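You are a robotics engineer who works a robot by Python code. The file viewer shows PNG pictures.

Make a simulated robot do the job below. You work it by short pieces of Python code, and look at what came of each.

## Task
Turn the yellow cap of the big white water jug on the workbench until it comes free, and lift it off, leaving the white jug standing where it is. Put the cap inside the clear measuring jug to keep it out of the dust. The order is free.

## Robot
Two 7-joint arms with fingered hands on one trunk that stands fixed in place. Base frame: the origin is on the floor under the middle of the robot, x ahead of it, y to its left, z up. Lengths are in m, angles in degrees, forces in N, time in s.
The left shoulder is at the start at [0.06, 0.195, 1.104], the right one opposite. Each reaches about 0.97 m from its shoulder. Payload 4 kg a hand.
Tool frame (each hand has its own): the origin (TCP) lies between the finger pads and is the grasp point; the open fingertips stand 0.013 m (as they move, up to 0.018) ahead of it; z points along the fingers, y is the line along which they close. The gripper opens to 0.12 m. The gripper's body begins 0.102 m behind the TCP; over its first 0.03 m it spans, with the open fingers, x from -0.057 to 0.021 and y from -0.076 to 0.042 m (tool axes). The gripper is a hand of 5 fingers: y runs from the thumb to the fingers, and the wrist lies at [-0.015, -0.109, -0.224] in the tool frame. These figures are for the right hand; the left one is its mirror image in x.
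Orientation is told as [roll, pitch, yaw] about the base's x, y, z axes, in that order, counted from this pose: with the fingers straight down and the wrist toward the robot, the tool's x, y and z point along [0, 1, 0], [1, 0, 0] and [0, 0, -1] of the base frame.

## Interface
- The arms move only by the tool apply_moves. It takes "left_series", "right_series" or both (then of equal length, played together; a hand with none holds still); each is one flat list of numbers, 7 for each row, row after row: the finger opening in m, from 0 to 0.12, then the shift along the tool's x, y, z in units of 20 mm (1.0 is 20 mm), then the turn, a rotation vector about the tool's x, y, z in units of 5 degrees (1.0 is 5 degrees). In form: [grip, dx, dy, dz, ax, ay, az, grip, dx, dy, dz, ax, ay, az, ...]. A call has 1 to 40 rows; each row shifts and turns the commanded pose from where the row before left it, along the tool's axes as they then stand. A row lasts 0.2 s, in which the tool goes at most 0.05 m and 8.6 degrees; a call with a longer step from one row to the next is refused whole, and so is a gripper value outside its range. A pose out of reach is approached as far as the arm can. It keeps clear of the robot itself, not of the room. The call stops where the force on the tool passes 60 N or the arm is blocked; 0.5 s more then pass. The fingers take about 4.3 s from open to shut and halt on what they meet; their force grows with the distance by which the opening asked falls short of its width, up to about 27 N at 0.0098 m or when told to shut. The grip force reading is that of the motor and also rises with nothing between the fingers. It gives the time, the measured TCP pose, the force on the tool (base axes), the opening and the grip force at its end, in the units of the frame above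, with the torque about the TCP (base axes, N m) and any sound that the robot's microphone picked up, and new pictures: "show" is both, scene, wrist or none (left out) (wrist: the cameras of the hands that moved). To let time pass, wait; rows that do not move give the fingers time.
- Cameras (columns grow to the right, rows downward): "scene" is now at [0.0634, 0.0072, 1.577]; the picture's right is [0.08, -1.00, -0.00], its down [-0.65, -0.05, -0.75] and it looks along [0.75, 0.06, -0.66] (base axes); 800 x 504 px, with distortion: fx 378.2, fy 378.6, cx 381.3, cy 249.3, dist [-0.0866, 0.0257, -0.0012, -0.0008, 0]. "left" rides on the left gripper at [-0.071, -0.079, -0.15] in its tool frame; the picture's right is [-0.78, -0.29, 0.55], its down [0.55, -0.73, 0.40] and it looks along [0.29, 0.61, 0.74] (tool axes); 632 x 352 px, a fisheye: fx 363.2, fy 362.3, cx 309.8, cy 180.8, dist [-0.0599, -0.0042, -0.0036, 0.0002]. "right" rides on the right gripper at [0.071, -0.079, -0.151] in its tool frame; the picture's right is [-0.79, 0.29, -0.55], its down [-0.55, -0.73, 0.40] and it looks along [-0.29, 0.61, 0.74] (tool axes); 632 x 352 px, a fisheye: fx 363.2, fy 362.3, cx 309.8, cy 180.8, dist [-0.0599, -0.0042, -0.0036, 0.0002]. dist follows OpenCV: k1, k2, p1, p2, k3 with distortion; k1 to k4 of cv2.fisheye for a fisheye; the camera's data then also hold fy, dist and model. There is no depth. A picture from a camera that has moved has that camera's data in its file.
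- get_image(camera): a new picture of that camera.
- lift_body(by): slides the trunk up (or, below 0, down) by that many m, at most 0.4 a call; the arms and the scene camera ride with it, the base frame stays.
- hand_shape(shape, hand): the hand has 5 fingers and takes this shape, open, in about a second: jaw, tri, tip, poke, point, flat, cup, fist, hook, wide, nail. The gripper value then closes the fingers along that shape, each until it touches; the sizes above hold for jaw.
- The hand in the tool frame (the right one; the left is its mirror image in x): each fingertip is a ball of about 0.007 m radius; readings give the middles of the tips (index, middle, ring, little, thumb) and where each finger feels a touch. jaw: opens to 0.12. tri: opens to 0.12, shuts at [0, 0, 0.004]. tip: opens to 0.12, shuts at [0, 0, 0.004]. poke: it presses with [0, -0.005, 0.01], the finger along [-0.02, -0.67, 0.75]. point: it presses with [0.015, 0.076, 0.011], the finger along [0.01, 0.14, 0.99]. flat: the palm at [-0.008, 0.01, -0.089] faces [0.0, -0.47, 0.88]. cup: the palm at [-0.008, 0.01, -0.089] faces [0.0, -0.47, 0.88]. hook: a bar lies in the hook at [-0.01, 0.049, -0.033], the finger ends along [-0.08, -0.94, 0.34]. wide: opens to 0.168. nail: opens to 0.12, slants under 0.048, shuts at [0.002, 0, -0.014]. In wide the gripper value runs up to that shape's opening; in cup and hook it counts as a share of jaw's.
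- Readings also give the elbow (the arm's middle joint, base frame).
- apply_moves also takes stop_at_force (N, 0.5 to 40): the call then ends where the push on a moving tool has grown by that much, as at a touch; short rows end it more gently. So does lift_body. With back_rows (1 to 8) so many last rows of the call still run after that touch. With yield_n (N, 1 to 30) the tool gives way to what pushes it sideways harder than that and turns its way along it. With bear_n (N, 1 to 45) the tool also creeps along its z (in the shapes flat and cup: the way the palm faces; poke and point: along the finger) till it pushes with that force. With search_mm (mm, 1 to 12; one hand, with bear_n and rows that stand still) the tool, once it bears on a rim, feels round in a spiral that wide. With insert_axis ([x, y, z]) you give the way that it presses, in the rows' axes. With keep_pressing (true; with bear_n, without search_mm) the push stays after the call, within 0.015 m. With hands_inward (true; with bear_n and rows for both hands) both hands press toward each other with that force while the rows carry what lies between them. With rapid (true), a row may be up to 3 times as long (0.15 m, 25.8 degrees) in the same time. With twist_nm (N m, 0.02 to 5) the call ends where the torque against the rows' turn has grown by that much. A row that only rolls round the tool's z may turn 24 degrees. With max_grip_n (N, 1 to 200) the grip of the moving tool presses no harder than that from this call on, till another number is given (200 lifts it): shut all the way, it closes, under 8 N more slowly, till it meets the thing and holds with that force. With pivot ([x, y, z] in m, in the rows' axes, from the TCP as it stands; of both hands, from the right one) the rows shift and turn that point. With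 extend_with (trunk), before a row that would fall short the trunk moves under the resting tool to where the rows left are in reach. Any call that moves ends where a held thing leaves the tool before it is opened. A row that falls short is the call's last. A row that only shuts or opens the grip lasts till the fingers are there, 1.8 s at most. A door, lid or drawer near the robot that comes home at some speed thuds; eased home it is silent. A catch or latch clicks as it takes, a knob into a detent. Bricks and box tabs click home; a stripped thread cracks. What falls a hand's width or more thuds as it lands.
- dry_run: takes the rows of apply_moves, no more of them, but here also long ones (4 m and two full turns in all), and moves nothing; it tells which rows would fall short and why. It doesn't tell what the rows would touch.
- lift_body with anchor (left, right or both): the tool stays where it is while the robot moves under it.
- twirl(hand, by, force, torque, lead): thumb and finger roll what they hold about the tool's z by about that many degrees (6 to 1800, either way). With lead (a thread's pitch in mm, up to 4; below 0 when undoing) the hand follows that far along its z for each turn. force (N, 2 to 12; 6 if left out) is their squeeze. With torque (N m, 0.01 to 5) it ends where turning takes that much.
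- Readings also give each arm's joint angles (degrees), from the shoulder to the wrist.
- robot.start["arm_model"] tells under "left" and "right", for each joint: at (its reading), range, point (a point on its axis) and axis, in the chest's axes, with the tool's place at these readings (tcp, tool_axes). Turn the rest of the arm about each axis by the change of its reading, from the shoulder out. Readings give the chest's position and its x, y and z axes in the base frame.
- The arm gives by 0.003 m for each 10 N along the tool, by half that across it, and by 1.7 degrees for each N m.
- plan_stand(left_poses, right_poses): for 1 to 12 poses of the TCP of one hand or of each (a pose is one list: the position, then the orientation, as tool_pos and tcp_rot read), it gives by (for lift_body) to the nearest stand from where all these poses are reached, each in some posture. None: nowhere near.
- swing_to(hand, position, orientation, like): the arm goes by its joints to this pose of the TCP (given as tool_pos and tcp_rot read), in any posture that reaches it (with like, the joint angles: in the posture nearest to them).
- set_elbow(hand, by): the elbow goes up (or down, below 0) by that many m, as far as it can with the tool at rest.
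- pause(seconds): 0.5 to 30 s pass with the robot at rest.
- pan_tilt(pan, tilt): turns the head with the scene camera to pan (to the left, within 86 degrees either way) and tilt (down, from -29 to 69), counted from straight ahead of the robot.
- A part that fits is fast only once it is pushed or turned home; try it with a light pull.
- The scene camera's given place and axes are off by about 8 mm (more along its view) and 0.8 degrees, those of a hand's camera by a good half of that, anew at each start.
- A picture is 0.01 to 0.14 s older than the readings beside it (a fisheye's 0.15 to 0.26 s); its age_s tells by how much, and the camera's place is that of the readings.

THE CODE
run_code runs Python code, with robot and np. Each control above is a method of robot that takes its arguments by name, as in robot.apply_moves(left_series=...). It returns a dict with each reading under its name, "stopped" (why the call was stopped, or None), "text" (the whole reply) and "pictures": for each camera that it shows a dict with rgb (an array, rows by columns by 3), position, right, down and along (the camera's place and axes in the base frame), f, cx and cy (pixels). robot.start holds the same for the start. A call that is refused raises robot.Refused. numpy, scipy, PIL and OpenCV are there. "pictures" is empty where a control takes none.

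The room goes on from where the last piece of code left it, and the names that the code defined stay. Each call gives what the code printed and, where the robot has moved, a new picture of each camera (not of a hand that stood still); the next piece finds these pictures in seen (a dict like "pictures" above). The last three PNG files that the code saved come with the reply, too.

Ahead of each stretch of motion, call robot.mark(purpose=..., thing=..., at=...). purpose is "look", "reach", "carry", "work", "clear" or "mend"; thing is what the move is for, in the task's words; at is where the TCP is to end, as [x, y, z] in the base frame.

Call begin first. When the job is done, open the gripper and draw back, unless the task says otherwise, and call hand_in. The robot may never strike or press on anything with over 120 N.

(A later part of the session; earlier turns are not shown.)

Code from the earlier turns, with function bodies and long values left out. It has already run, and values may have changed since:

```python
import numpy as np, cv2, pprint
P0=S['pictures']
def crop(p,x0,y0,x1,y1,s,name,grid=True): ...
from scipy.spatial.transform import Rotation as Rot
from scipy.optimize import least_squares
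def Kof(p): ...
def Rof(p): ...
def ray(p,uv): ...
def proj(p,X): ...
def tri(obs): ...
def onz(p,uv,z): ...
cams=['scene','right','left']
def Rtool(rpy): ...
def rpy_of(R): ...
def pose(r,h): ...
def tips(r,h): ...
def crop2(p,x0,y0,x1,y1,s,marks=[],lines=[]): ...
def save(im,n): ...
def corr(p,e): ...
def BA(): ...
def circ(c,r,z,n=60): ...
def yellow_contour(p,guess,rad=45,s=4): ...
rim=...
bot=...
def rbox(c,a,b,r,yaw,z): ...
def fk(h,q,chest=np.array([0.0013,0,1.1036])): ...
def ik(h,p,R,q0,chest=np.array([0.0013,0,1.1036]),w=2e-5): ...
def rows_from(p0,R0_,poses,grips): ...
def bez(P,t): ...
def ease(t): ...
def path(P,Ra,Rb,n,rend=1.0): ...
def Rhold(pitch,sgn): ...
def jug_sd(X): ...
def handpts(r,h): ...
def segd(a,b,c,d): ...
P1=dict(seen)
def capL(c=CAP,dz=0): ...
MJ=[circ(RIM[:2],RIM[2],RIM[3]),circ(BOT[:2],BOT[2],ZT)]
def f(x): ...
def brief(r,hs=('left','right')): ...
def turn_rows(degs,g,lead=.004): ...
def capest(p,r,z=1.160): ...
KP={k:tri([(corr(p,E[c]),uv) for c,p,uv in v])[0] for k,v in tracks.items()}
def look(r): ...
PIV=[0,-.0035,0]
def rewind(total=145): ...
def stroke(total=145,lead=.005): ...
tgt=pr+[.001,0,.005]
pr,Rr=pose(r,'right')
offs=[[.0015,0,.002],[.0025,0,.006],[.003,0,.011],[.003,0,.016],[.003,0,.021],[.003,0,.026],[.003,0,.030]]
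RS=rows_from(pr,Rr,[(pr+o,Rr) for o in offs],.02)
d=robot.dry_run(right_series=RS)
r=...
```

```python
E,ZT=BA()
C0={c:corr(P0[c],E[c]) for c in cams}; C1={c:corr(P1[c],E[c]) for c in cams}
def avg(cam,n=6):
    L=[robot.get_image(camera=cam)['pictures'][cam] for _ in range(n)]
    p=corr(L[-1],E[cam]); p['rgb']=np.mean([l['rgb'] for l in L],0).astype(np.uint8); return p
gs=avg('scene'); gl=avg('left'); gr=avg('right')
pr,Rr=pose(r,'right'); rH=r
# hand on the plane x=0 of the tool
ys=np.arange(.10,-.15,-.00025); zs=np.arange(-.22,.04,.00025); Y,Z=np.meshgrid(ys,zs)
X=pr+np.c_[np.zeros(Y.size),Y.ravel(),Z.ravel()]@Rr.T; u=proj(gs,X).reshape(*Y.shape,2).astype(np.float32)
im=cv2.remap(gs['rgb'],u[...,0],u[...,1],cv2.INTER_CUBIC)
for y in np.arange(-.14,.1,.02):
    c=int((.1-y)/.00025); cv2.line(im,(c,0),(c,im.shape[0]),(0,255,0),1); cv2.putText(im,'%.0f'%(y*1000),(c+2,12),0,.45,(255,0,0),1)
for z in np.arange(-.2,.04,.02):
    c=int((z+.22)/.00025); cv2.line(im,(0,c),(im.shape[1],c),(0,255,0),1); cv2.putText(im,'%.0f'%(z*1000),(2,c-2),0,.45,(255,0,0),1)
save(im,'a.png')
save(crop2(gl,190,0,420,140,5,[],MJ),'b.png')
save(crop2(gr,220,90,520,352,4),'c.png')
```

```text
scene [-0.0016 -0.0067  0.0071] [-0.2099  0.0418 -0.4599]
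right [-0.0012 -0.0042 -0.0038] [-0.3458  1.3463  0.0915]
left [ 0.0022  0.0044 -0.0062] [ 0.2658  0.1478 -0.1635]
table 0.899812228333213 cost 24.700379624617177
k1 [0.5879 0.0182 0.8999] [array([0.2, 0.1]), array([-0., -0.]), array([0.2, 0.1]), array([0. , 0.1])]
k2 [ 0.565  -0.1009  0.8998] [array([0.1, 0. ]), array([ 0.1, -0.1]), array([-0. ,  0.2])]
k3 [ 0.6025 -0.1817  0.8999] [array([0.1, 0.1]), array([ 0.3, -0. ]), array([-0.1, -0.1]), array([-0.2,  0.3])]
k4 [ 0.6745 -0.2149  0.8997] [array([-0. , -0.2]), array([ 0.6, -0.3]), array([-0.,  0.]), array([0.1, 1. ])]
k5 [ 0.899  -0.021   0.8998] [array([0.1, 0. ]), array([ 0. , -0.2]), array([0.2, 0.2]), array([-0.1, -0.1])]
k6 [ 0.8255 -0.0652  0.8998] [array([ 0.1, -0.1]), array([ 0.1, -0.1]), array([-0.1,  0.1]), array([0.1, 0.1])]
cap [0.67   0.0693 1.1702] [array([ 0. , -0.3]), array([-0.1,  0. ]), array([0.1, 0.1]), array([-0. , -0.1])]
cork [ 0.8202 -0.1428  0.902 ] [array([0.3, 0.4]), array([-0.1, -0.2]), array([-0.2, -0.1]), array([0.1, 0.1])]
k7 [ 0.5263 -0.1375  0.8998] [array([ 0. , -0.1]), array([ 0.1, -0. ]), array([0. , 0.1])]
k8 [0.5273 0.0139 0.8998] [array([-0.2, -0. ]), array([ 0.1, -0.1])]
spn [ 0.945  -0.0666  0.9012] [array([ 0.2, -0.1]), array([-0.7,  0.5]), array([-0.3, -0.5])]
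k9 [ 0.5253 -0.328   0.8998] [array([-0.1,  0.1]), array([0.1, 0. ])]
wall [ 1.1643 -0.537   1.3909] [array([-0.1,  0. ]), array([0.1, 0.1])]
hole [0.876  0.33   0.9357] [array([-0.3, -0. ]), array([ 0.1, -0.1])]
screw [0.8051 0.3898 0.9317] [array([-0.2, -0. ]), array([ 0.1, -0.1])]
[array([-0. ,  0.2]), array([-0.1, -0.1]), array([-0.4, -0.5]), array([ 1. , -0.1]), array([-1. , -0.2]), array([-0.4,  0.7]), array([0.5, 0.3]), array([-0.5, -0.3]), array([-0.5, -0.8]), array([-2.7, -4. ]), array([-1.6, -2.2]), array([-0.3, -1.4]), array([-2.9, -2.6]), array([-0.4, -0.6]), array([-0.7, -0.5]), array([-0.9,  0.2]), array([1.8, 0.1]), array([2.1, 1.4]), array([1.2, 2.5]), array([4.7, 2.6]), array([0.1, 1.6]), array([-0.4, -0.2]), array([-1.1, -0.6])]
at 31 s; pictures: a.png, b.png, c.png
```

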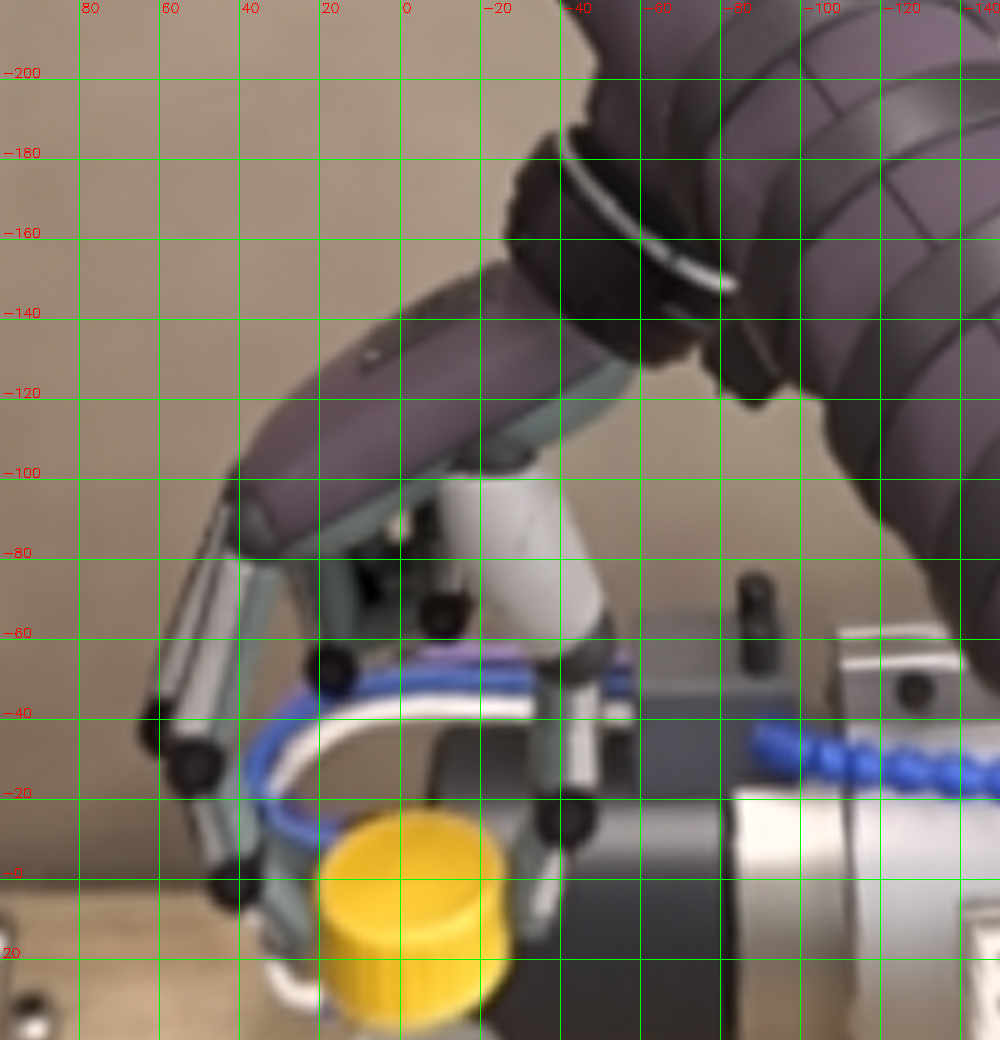

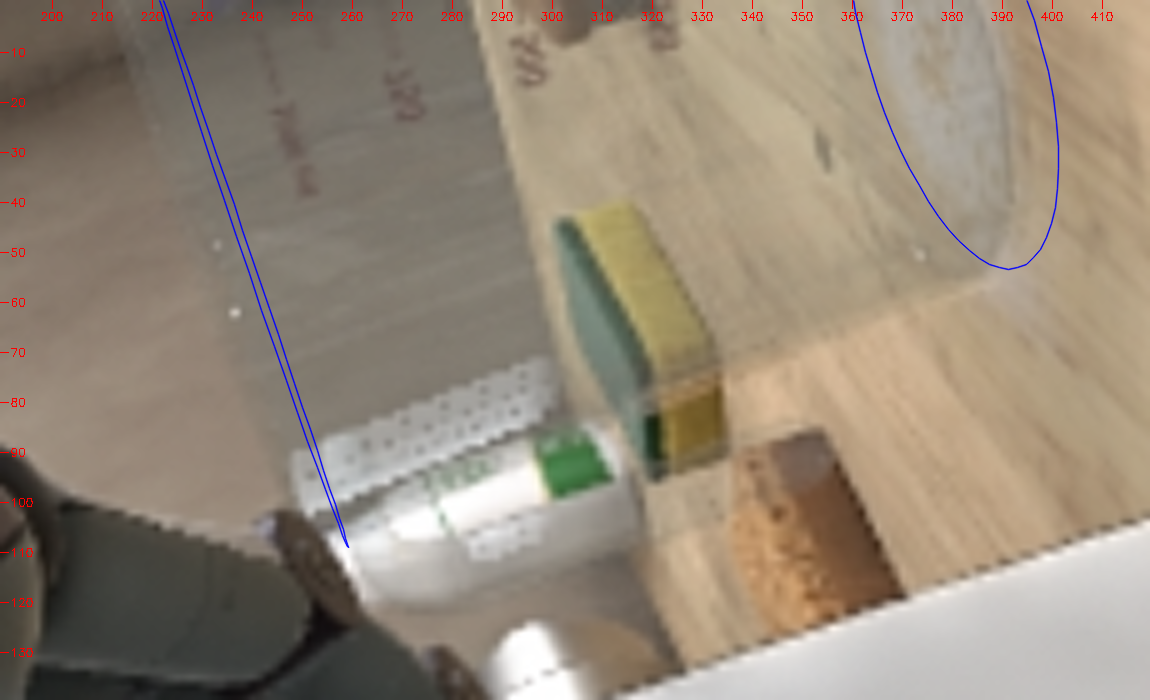

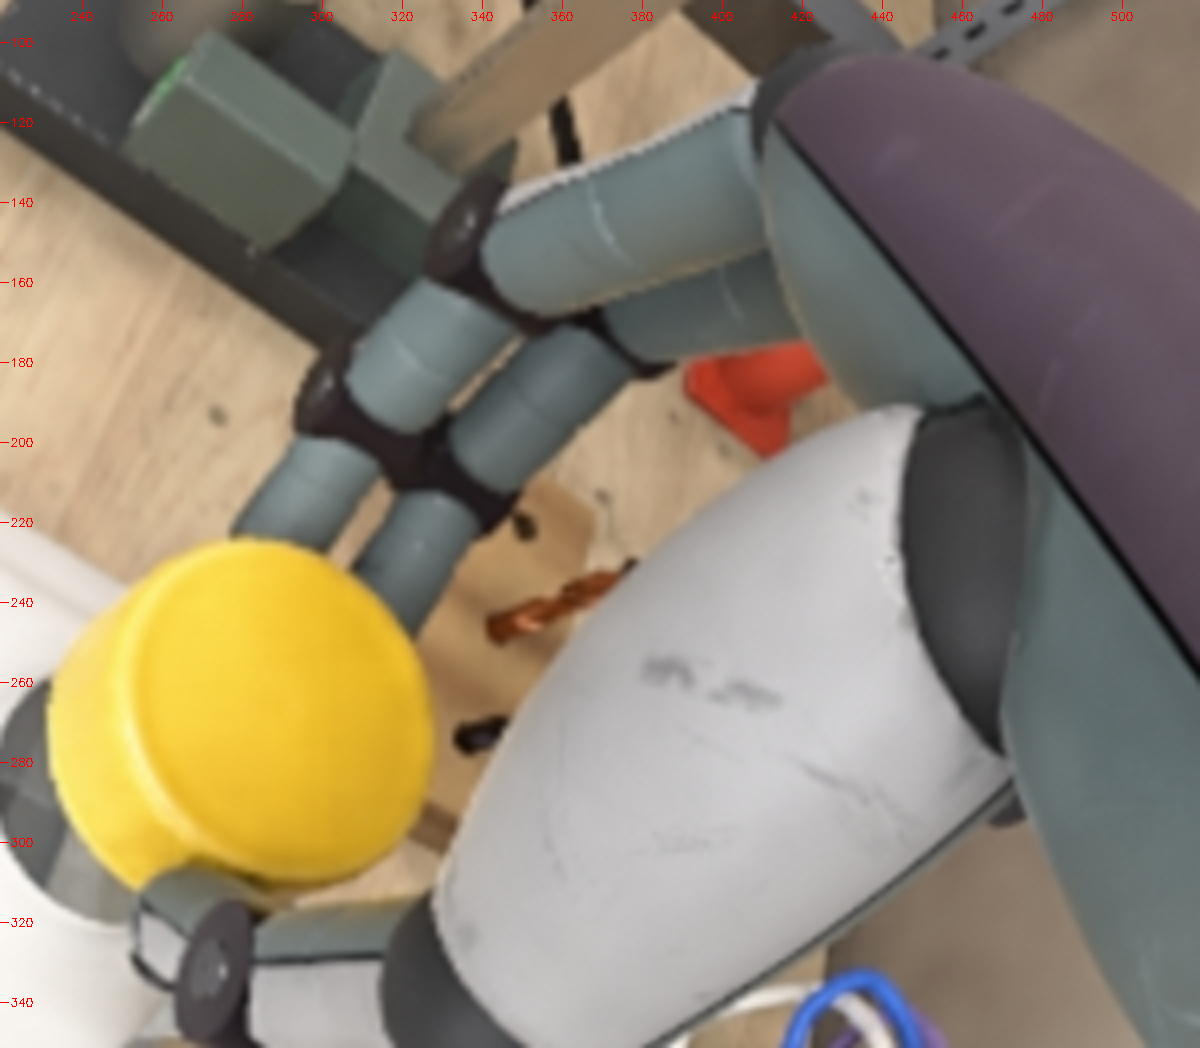

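```python
from scipy.optimize import minimize
def plane_uv(c,rw): return proj(gs,pr+Rr@np.array([0,.1-c*.00025,-.22+rw*.00025]))[0]
for n,a,b in[('idxPIP',(195,768),(336.2,145.5)),('idxDIP',(235,885),(300.5,187)),('thIP',(568,820),(273,333)),('captop',(411,870),(290.5,263.5))]:
    X,e=tri([(gs,plane_uv(*a)),(gr,b)]); print(n,Rr.T@(X-pr),e)
# measuring jug: rim points, foot points and the side silhouettes
rim2=[(C0[c],uv) for c in cams for uv in rim[c] if uv not in[(497,300),(484,302),(158,203),(618,142.5)]]+[(gl,uv) for uv in[(215.5,12),(223.5,38),(237,72),(247,92)]]
sil=[(C0['scene'],uv) for uv in[(452,290),(451,305),(502,305),(495,320)]]+[(gl,uv) for uv in[(340,71.5),(365,63.5),(385,57),(310,82)]]+[(C0['right'],uv) for uv in[(139,187),(186,218)]]+[(C0['left'],uv) for uv in[(577.5,125),(578,145),(622,162)]]
def dline(u,L):
    a=L[:-1];b=L[1:];t=np.clip(((u-a)*(b-a)).sum(1)/((b-a)**2).sum(1),0,1);return np.linalg.norm(a+t[:,None]*(b-a)-u,axis=1).min()
def g(x):
    o=[dline(np.array(uv),proj(p,circ(x[:2],x[2],x[3],120))) for p,uv in rim2]
    for p,uv in sil:
        Q=p['position']+ray(p,uv)*np.linspace(.2,1.1,3000)[:,None]
        o.append(500*(np.linalg.norm(Q[:,:2]-x[:2],axis=1)-(x[4]+(x[2]-x[4])*(Q[:,2]-ZT)/(x[3]-ZT))).min())
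    o+=[300*(np.linalg.norm(onz(C0[c],uv,ZT+.001)[:2]-x[:2])-x[4]) for c in cams for uv in bot[c]]
    return o
s=least_squares(g,[.618,-.151,.058,1.046,.046],loss='soft_l1',x_scale=.01); M=s.x; print('jug',M,np.round(s.fun,1))
MJ=[circ(M[:2],M[2],M[3]),circ(M[:2],M[4],ZT)]
HM=[]
def cyl(x0,x1,y,z,rad):
    for x in(x0,x1):
        for a in np.linspace(0,2*np.pi,16,endpoint=False): HM.append([x,y+rad*np.cos(a),z+rad*np.sin(a)])
def chain(J):
    for a,b in zip(J,J[1:]):
        for t in np.linspace(0,1,9): cyl(*((1-t)*np.array(a)+t*np.array(b)))
chain([(.005,.013,.030,.005,.006),(.003,.018,.044,-.009,.0065),(.003,.02,.053,-.037,.007),(.003,.022,.035,-.087,.009)])
chain([(-.013,-.005,.030,.005,.006),(-.017,-.001,.046,-.006,.0065),(-.018,-.001,.060,-.034,.007),(-.018,0,.037,-.085,.009)])
chain([(-.033,-.018,-.01,-.055,.007),(-.035,-.018,.017,-.04,.007),(-.038,-.02,.033,-.087,.009)])
chain([(-.047,-.033,-.01,-.06,.007),(-.052,-.036,.012,-.05,.007),(-.058,-.04,.026,-.09,.009)])
chain([(-.004,.004,-.032,.004,.007),(-.008,.009,-.043,-.02,.007),(-.009,.01,-.043,-.058,.011),(-.01,.014,-.024,-.1,.013)])
HM+=list(circ([.001,-.003],.0235,.017,24))+list(circ([.001,-.003],.0235,-.006,24)); HM=np.array(HM)
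def clear(p,R):
    Q=p+HM@R.T; rad=np.linalg.norm(Q[:,:2]-M[:2],axis=1); ri=M[4]+(M[2]-M[4])*(np.minimum(Q[:,2],M[3])-ZT)/(M[3]-ZT)-.002
    up=np.maximum(Q[:,2]-M[3],0); d=ri-rad
    return np.where(up>0,np.hypot(np.maximum(d,0),up),d).min()
for tilt in(0,10,20,30,40,50):
    R=Rtool([0,0,90])@Rot.from_rotvec([np.radians(tilt),0,0]).as_matrix(); out=[]
    for dep in(.005,.01,.015,.02,.03,.04):
        s=minimize(lambda x:-clear(np.array([x[0],x[1],M[3]-dep]),R),M[:2]+[-.004,-.012],method='Nelder-Mead',options=dict(initial_simplex=M[:2]+np.array([[-.004,-.012],[0,-.012],[-.004,-.006]]),xatol=1e-5,fatol=1e-6))
        out.append((dep,round(-s.fun*1000,1),list(np.round((s.x-M[:2])*1000).astype(int).tolist())))
    print(tilt,R@np.array([-.015,-.109,-.224]),out)
save(np.hstack([crop2(C0['scene'],435,240,535,350,6,[],MJ),crop2(C0['right'],130,125,230,235,6,[],MJ)]),'a.png')
save(crop2(gl,190,0,420,140,5,[],MJ),'b.png')
```

```text
idxPIP [ 0.0196  0.0472 -0.0389] [array([0.2, 0.3]), array([ 1.2, -0.7])]
idxDIP [ 0.0171  0.0375 -0.0086] [array([0.4, 0.5]), array([ 1.7, -1.3])]
thIP [ 0.0101 -0.0436 -0.0206] [array([0.7, 0.3]), array([ 1.9, -2.5])]
captop [ 0.0067 -0.0041 -0.0061] [array([0.4, 0.3]), array([ 1.2, -1.2])]
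jug [ 0.6177 -0.1506  0.0593  1.0464  0.0472] [ 0.2  0.1  0.4  0.8  1.6  2.1  1.6  0.1  0.1  0.4  0.4  0.7  0.7  0.1  0.1  0.4  0.2  0.2  0.5  3.3  0.7  0.9  1.1  0.6  0.1 -0.3 -0.4 -0.4 -0.1  0.4  1.2
  1.7 -0.3 -1.3 -0.1 -0.1 -0.5 -2.6 -0.1  0.8 -0.1 -0.1  0.1  1.   0.  -0.   0.6  0.3 -0.8]
0 [ 0.015 -0.109  0.224] [(0.005, np.float64(6.9), [-4, -5]), (0.01, np.float64(4.7), [-5, -5]), (0.015, np.float64(2.7), [-4, -5]), (0.02, np.float64(0.9), [-4, -5]), (0.03, np.float64(-2.3), [-4, -7]), (0.04, np.float64(-4.0), [-4, -8])]
10 [ 0.015  -0.0684  0.2395] [(0.005, np.float64(5.3), [-6, -10]), (0.01, np.float64(3.2), [-6, -11]), (0.015, np.float64(1.2), [-5, -12]), (0.02, np.float64(-1.6), [-5, -13]), (0.03, np.float64(-3.5), [-5, -13]), (0.04, np.float64(-4.4), [-5, -13])]
20 [ 0.015  -0.0258  0.2478] [(0.005, np.float64(1.7), [-6, -17]), (0.01, np.float64(-0.4), [-7, -18]), (0.015, np.float64(-1.0), [-6, -18]), (0.02, np.float64(-1.5), [-6, -18]), (0.03, np.float64(-2.6), [-5, -18]), (0.04, np.float64(-3.5), [-5, -18])]
30 [0.015  0.0176 0.2485] [(0.005, np.float64(1.7), [-6, -22]), (0.01, np.float64(-0.1), [-6, -21]), (0.015, np.float64(-1.2), [-6, -21]), (0.02, np.float64(-1.8), [-5, -21]), (0.03, np.float64(-2.8), [-4, -22]), (0.04, np.float64(-4.0), [-2, -22])]
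40 [0.015  0.0605 0.2417] [(0.005, np.float64(0.3), [-1, -26]), (0.01, np.float64(-0.4), [-4, -25]), (0.015, np.float64(-2.1), [-4, -26]), (0.02, np.float64(-3.6), [-4, -26]), (0.03, np.float64(-5.5), [-1, -28]), (0.04, np.float64(-9.2), [-6, -30])]
50 [0.015  0.1015 0.2275] [(0.005, np.float64(-2.0), [0, -31]), (0.01, np.float64(-4.0), [-4, -31]), (0.015, np.float64(-5.0), [-1, -32]), (0.02, np.float64(-6.8), [0, -33]), (0.03, np.float64(-13.0), [-11, -36]), (0.04, np.float64(-15.5), [-15, -36])]
at 31 s; pictures: a.png, b.png
```

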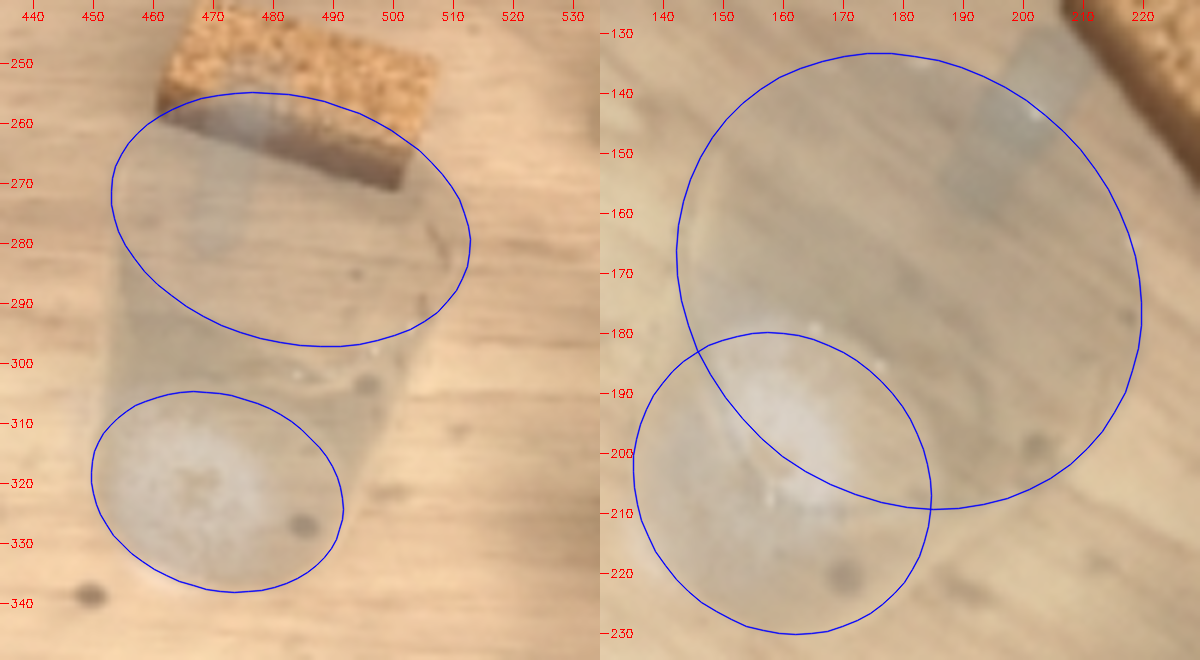

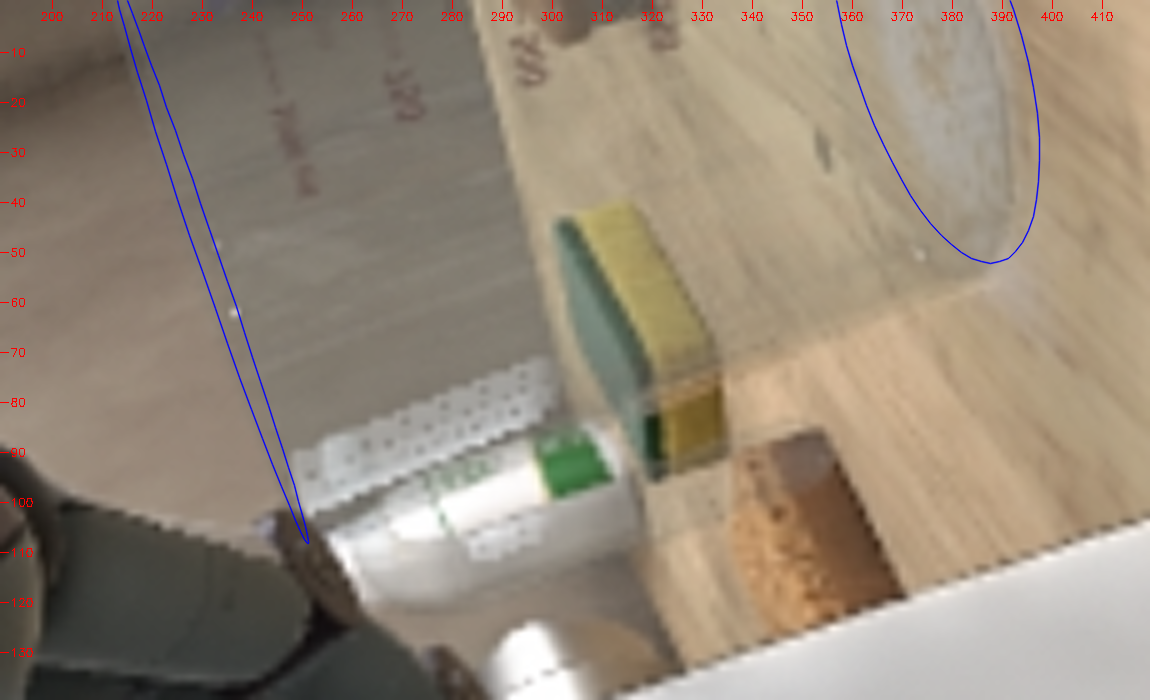

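```python
print('spout',onz(C0['scene'],(488,303),M[3])[:2]-M[:2],onz(C0['right'],(158,209),M[3])[:2]-M[:2])
pr,Rr=pose(r,'right'); T=np.array([M[0]-.007,M[1]+.002,1.07])
ps=path([pr,[.66,-.03,1.215],[.615,-.15,1.2],T],Rr,Rtool([0,0,4]),16,.92)
RS=rows_from(pr,Rr,ps,.02)
print([round(float(jug_sd(p+HM@R.T).min()),3) for p,R in ps])
d=robot.dry_run(right_series=RS); print(d['text'])
if 'every row' in d['text']:
    robot.mark(purpose='carry',thing='yellow cap',at=[float(T[0]),float(T[1]),1.025])
    r=robot.apply_moves(right_series=RS+[.02,0,0,0,0,0,0]); brief(r)
    gs=avg('scene'); gl=avg('left'); gr=avg('right')
    mk=[(t,0.007) for t in tips(r,'right')[[0,1,4]]]+[(x,.004) for x in KP.values()]
    save(crop2(gs,420,210,560,350,7,mk,MJ),'a.png'); save(crop2(gl,140,0,420,140,4,mk,MJ),'b.png'); save(crop2(gr,120,100,440,352,4,mk,MJ),'c.png')
```

```text
spout [-0.0735 -0.0014] [-0.0713 -0.0005]
[0.017, 0.018, 0.019, 0.026, 0.035, 0.049, 0.064, 0.082, 0.101, 0.118, 0.133, 0.142, 0.135, 0.135, 0.136, 0.136]
every row is in reach
right fingertips at the last pose, as now bent (base frame): [[0.635, -0.138, 1.066], [0.634, -0.157, 1.066], [0.606, -0.174, 1.15], [0.606, -0.188, 1.154], [0.58, -0.15, 1.067]]
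t 35.8 stopped: None
   left_tool_pos: [0.6232, 0.0673, 1.0357]
   left_tcp_rot: [65.5, 0.5, -90.1]
   left_force: [-1.0, 0.4, 2.9]
   left_torque: [0.3, -0.27, -0.04]
   left_finger_gap: 0.1085
   left_gripper_force: 22.2
   left_touch: [[-0.0056, 0.0581, 0.0049], [0.011, 0.0586, 0.0056], [0.0269, 0.0581, 0.0019], [0.0473, 0.0537, -0.0469], [-0.0006, -0.0524, -0.0245]]
   right_tool_pos: [0.6103, -0.1489, 1.0715]
   right_tcp_rot: [-0.1, 0.3, 4.4]
   right_force: [0.4, 0.1, 0.5]
   right_torque: [-0.02, 0.02, 0.02]
   right_finger_gap: 0.0362
   right_gripper_force: 12.9
   right_fingertips: [[0.0084, 0.0245, 0.0055], [-0.0078, 0.0235, 0.0051], [-0.0235, -0.0063, -0.0793], [-0.0384, -0.0073, -0.0825], [-0.0009, -0.0315, 0.0032]]
   right_touch: [[0.0076, 0.0205, 0.0051], [-0.0077, 0.0177, 0.0051], -, -, [0.0002, -0.026, 0.0046]]
   right_joint angles: [0.0, 14.0, 16.9, 117.2, -62.7, 30.0, 55.1]
   right joints allow a turn about the tool's z of: [150.0, -140.0]
at 36 s; pictures: scene, right, a.png, b.png, c.png
```

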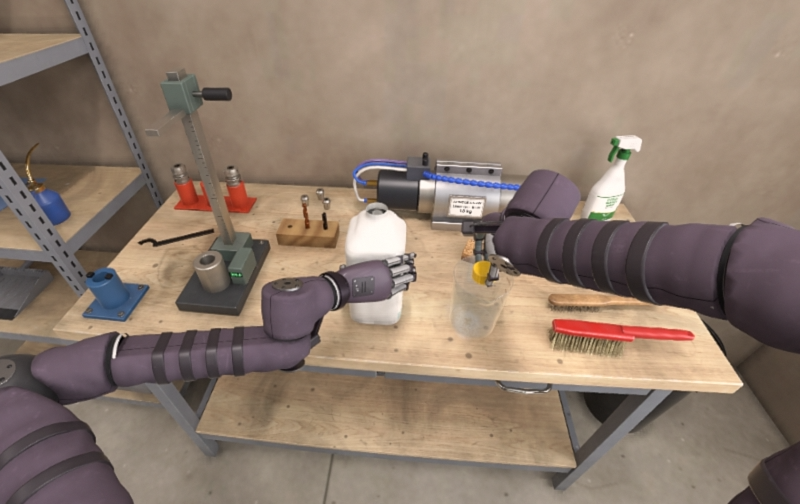

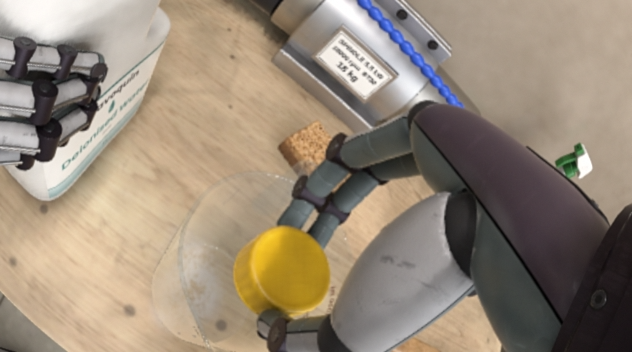

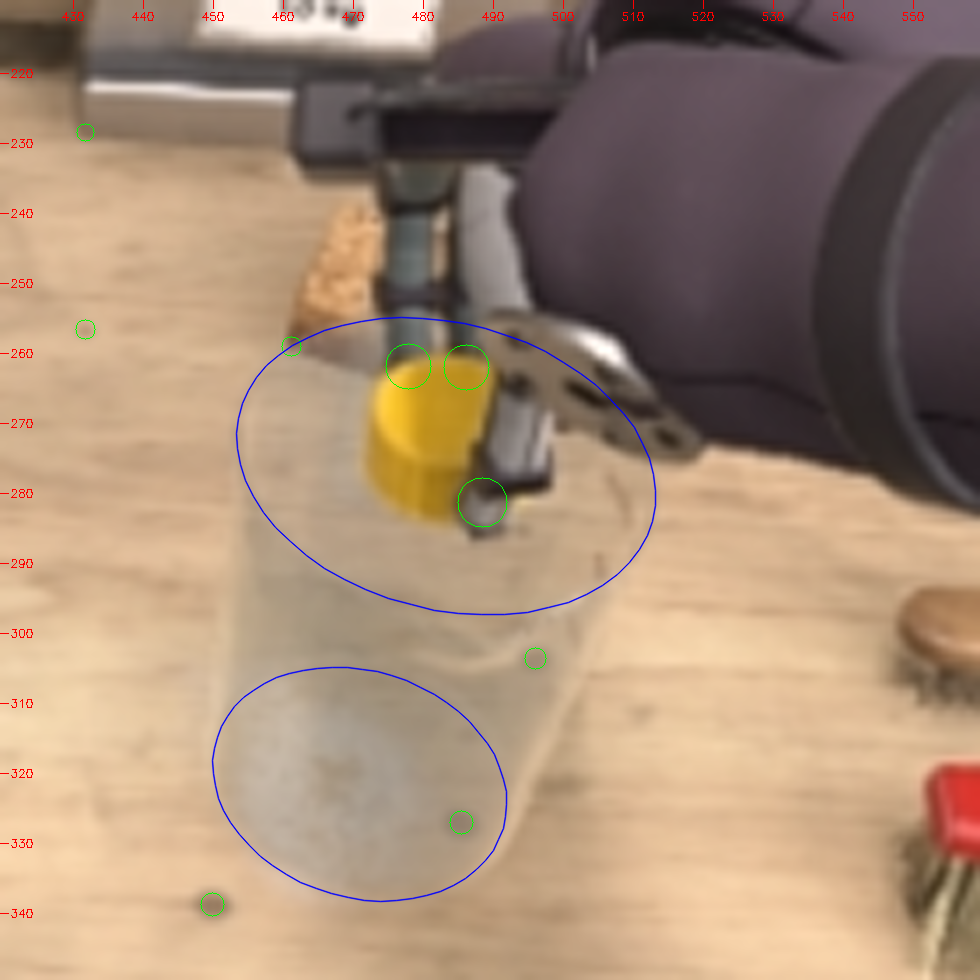

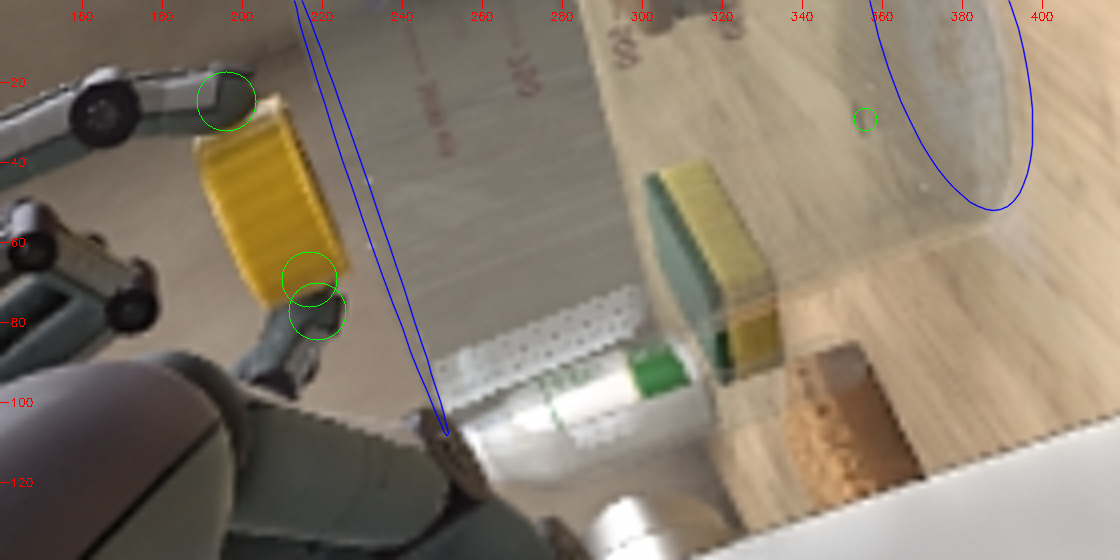

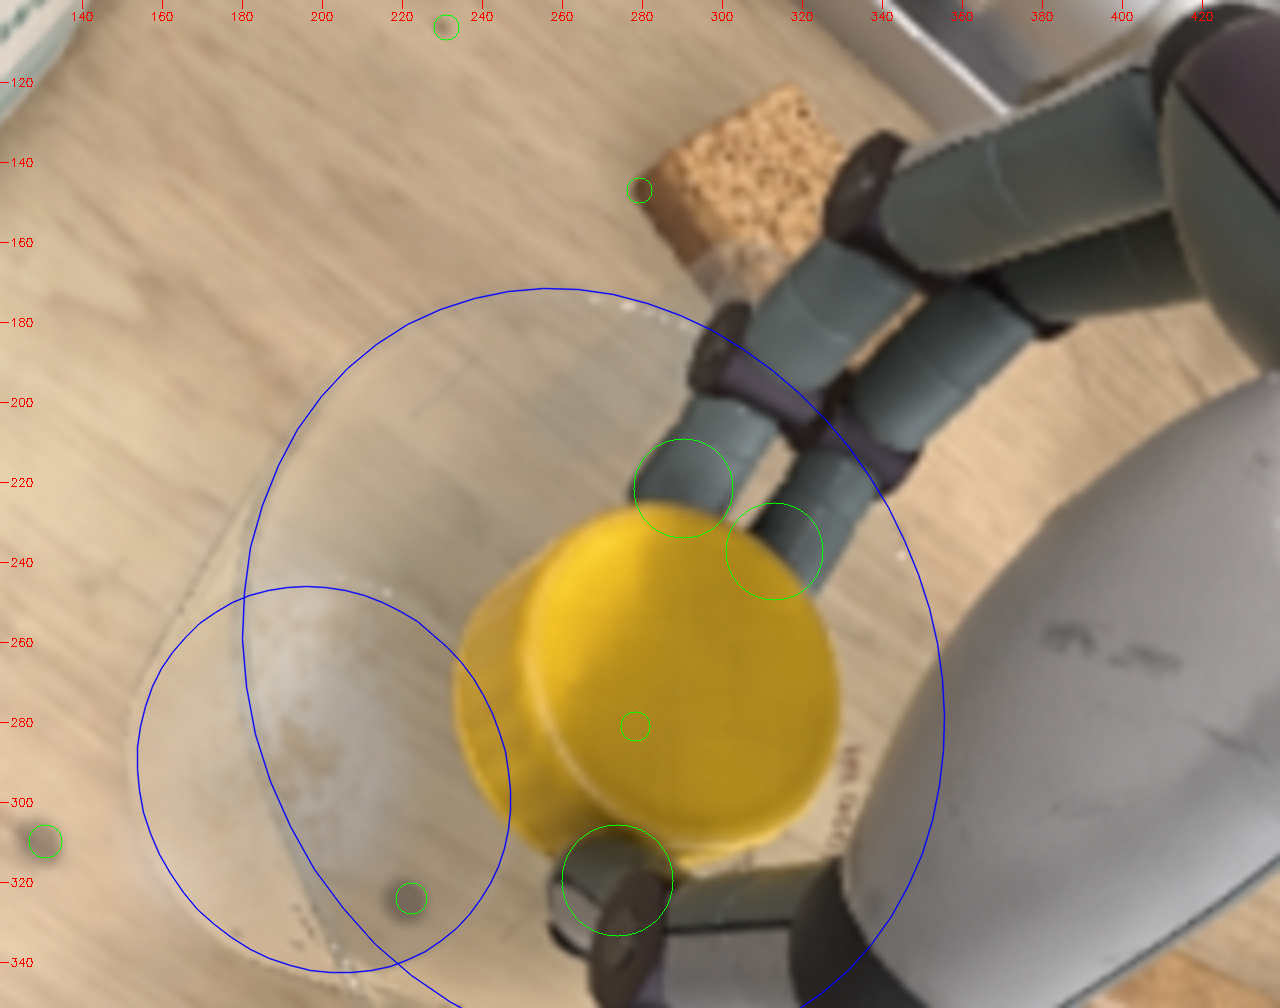

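```python
pr,Rr=pose(r,'right'); T=np.array([.6095,-.1490,1.0205]); gl_before=gl
robot.mark(purpose='carry',thing='yellow cap',at=T.tolist())
r=robot.apply_moves(right_series=rows_from(pr,Rr,path([pr,T],Rr,Rr,10),.02)+[.02,0,0,0,0,0,0]*2,stop_at_force=2.5); brief(r)
gs=avg('scene'); gl=avg('left'); gr=avg('right')
mk=[(t,0.007) for t in tips(r,'right')[[0,1,4]]]+[(x,.004) for x in KP.values()]
save(crop2(gs,420,210,560,350,7,mk,MJ),'a.png'); save(crop2(gl,140,0,420,140,4,mk,MJ),'b.png'); save(crop2(gr,120,70,440,352,4,mk,MJ),'c.png')
```

```text
t 38.6 stopped: None
   left_tool_pos: [0.6233, 0.0673, 1.0356]
   left_tcp_rot: [65.4, 0.4, -90.0]
   left_force: [-1.6, 0.7, 4.3]
   left_mean force: [-1.77, 0.1, 3.44]
   left_torque: [0.29, -0.16, 0.04]
   left_finger_gap: 0.1085
   left_gripper_force: 22.1
   left_touch: [[-0.0056, 0.0592, 0.0048], [0.0113, 0.0592, 0.006], [0.0267, 0.0576, 0.0012], [0.0475, 0.0534, -0.0457], [-0.0011, -0.0525, -0.0243]]
   right_tool_pos: [0.61, -0.1502, 1.019]
   right_tcp_rot: [-0.1, 0.3, 4.4]
   right_force: [0.1, 0.5, 0.0]
   right_mean force: [0.35, 0.29, 0.11]
   right_torque: [0.0, 0.02, -0.01]
   right_finger_gap: 0.0367
   right_gripper_force: 13.8
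   right_fingertips: [[0.0084, 0.0245, 0.0055], [-0.0078, 0.0235, 0.0051], [-0.0235, -0.0063, -0.0793], [-0.0384, -0.0073, -0.0825], [-0.0009, -0.0315, 0.0032]]
   right_touch: [[0.0072, 0.0196, 0.0057], [-0.0068, 0.0183, 0.0051], -, -, [-0.0012, -0.0259, 0.004]]
   right_joint angles: [1.7, 17.3, 14.0, 122.0, -78.6, 24.2, 69.0]
   right joints allow a turn about the tool's z of: [170.0, -10.0]
at 39 s; pictures: scene, right, a.png, b.png, c.png
```

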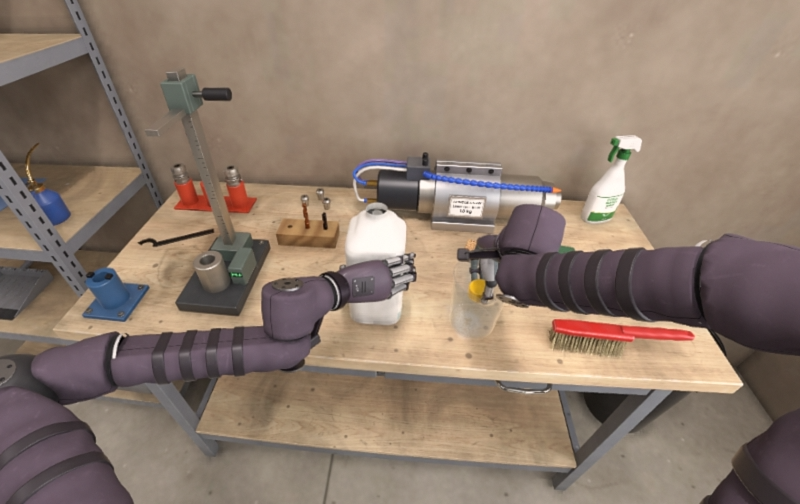

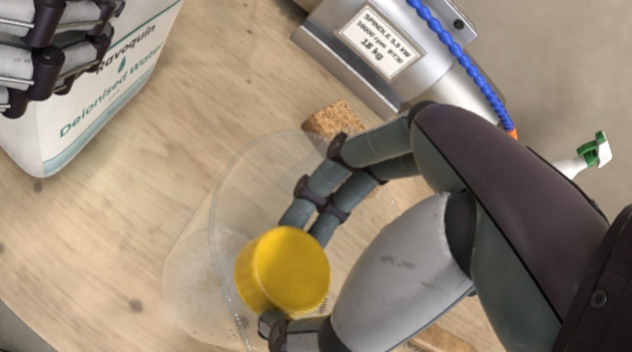

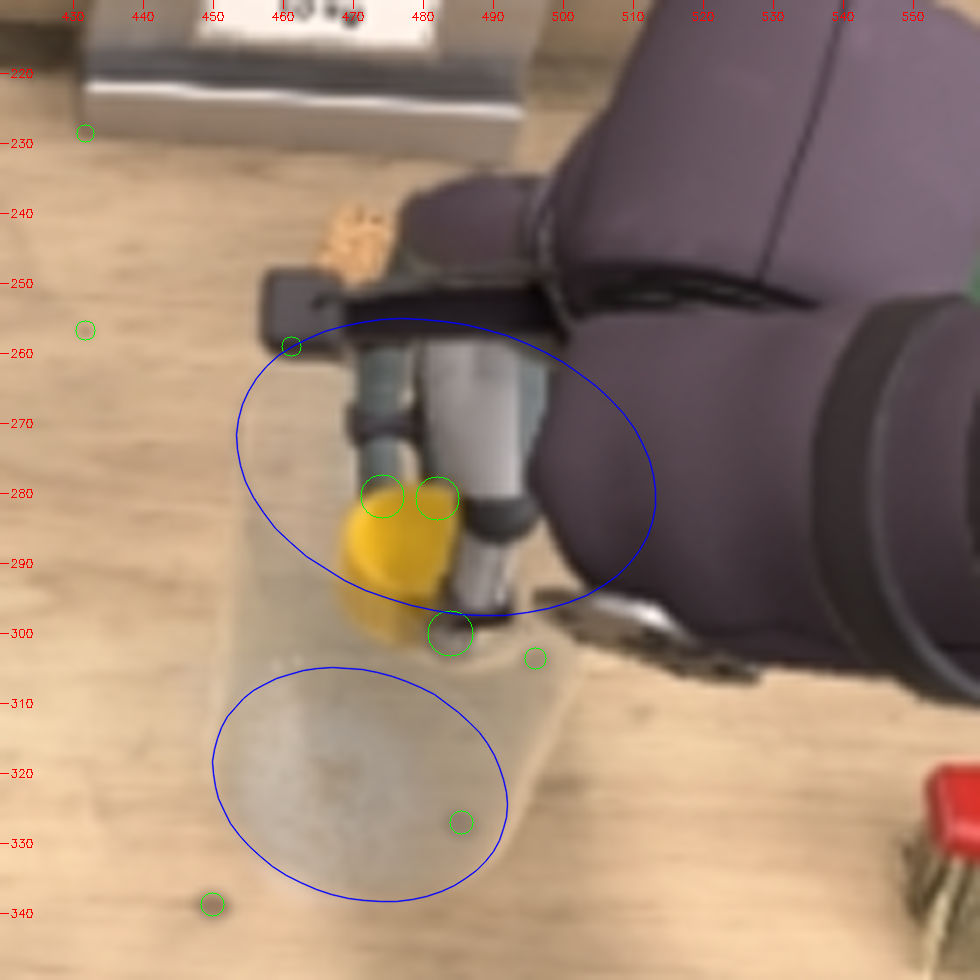

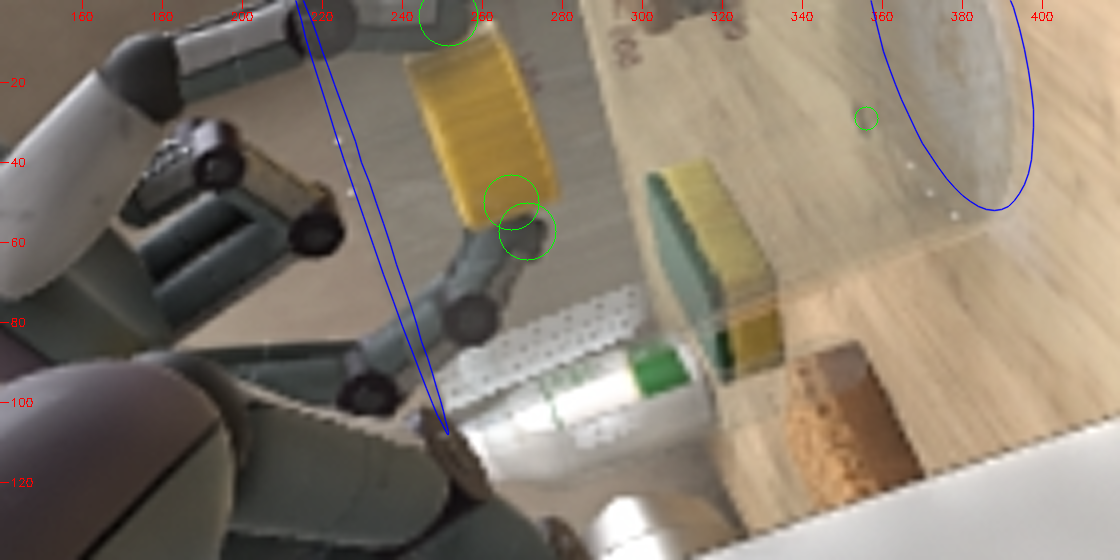

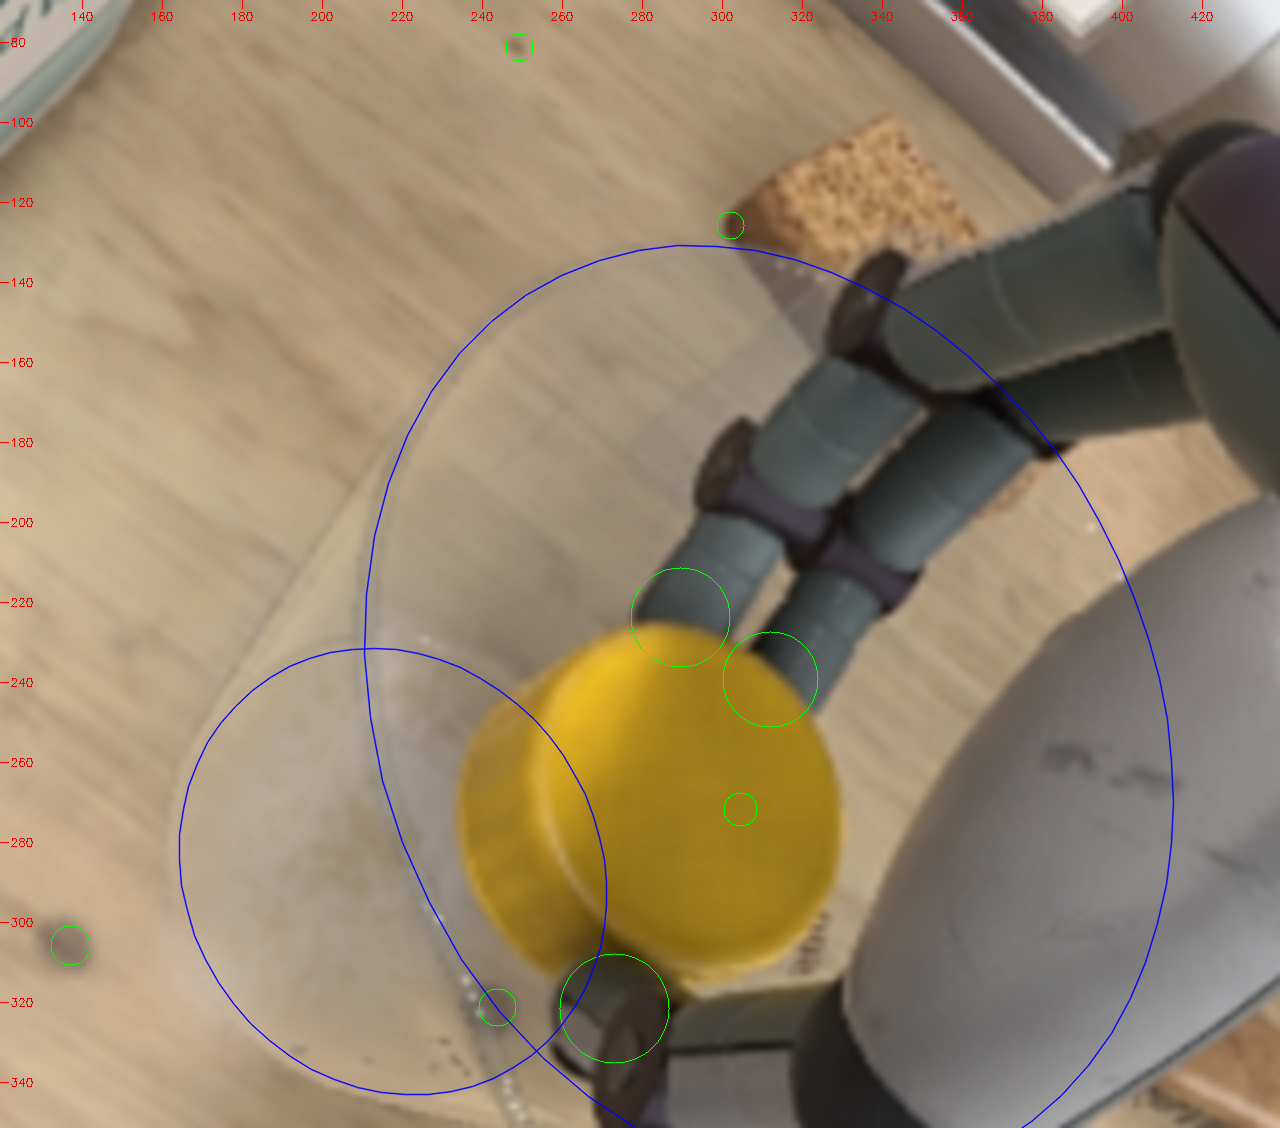

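```python
pr,Rr=pose(r,'right'); T=pr+[-.0012,0,0]
robot.mark(purpose='clear',thing='yellow cap',at=T.tolist())
r=robot.apply_moves(right_series=rows_from(pr,Rr,[(T,Rr)]*4,.048)); brief(r)
gs=avg('scene'); gl=avg('left'); gr=avg('right')
mk=[(x,.004) for x in KP.values()]
save(crop2(gl,140,0,420,140,4,mk,MJ),'b.png'); save(crop2(gr,120,70,440,352,3,mk,MJ),'c.png')
```

```text
t 39.7 stopped: None
   left_tool_pos: [0.6233, 0.0673, 1.0356]
   left_tcp_rot: [65.4, 0.4, -90.0]
   left_force: [-1.3, 0.3, 3.1]
   left_mean force: [-1.41, 0.12, 3.95]
   left_torque: [0.26, -0.21, 0.06]
   left_finger_gap: 0.1085
   left_gripper_force: 21.8
   left_touch: [[-0.0067, 0.0592, 0.0043], [0.0111, 0.0591, 0.006], [0.0262, 0.0577, 0.0025], [0.0477, 0.054, -0.0462], [0.0, -0.0527, -0.0238]]
   right_tool_pos: [0.6089, -0.1491, 1.0192]
   right_tcp_rot: [-0.1, 0.3, 4.4]
   right_force: [0.8, 0.4, -0.4]
   right_mean force: [0.55, 0.32, -0.1]
   right_torque: [0.02, 0.01, 0.04]
   right_finger_gap: 0.0496
   right_gripper_force: 0.1
   right_fingertips: [[0.0091, 0.0297, 0.0057], [-0.009, 0.0287, 0.0055], [-0.0235, -0.0063, -0.0793], [-0.0384, -0.0073, -0.0825], [-0.001, -0.0361, 0.0038]]
   right_touch: [-, [-0.0096, 0.0641, -0.0252], -, -, [-0.006, -0.0543, -0.0202]]
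   right_joint angles: [1.8, 17.1, 14.0, 122.2, -78.6, 24.1, 69.0]
   right joints allow a turn about the tool's z of: [170.0, -10.0]
   heard: thud
at 40 s; pictures: scene, right, b.png, c.png
```

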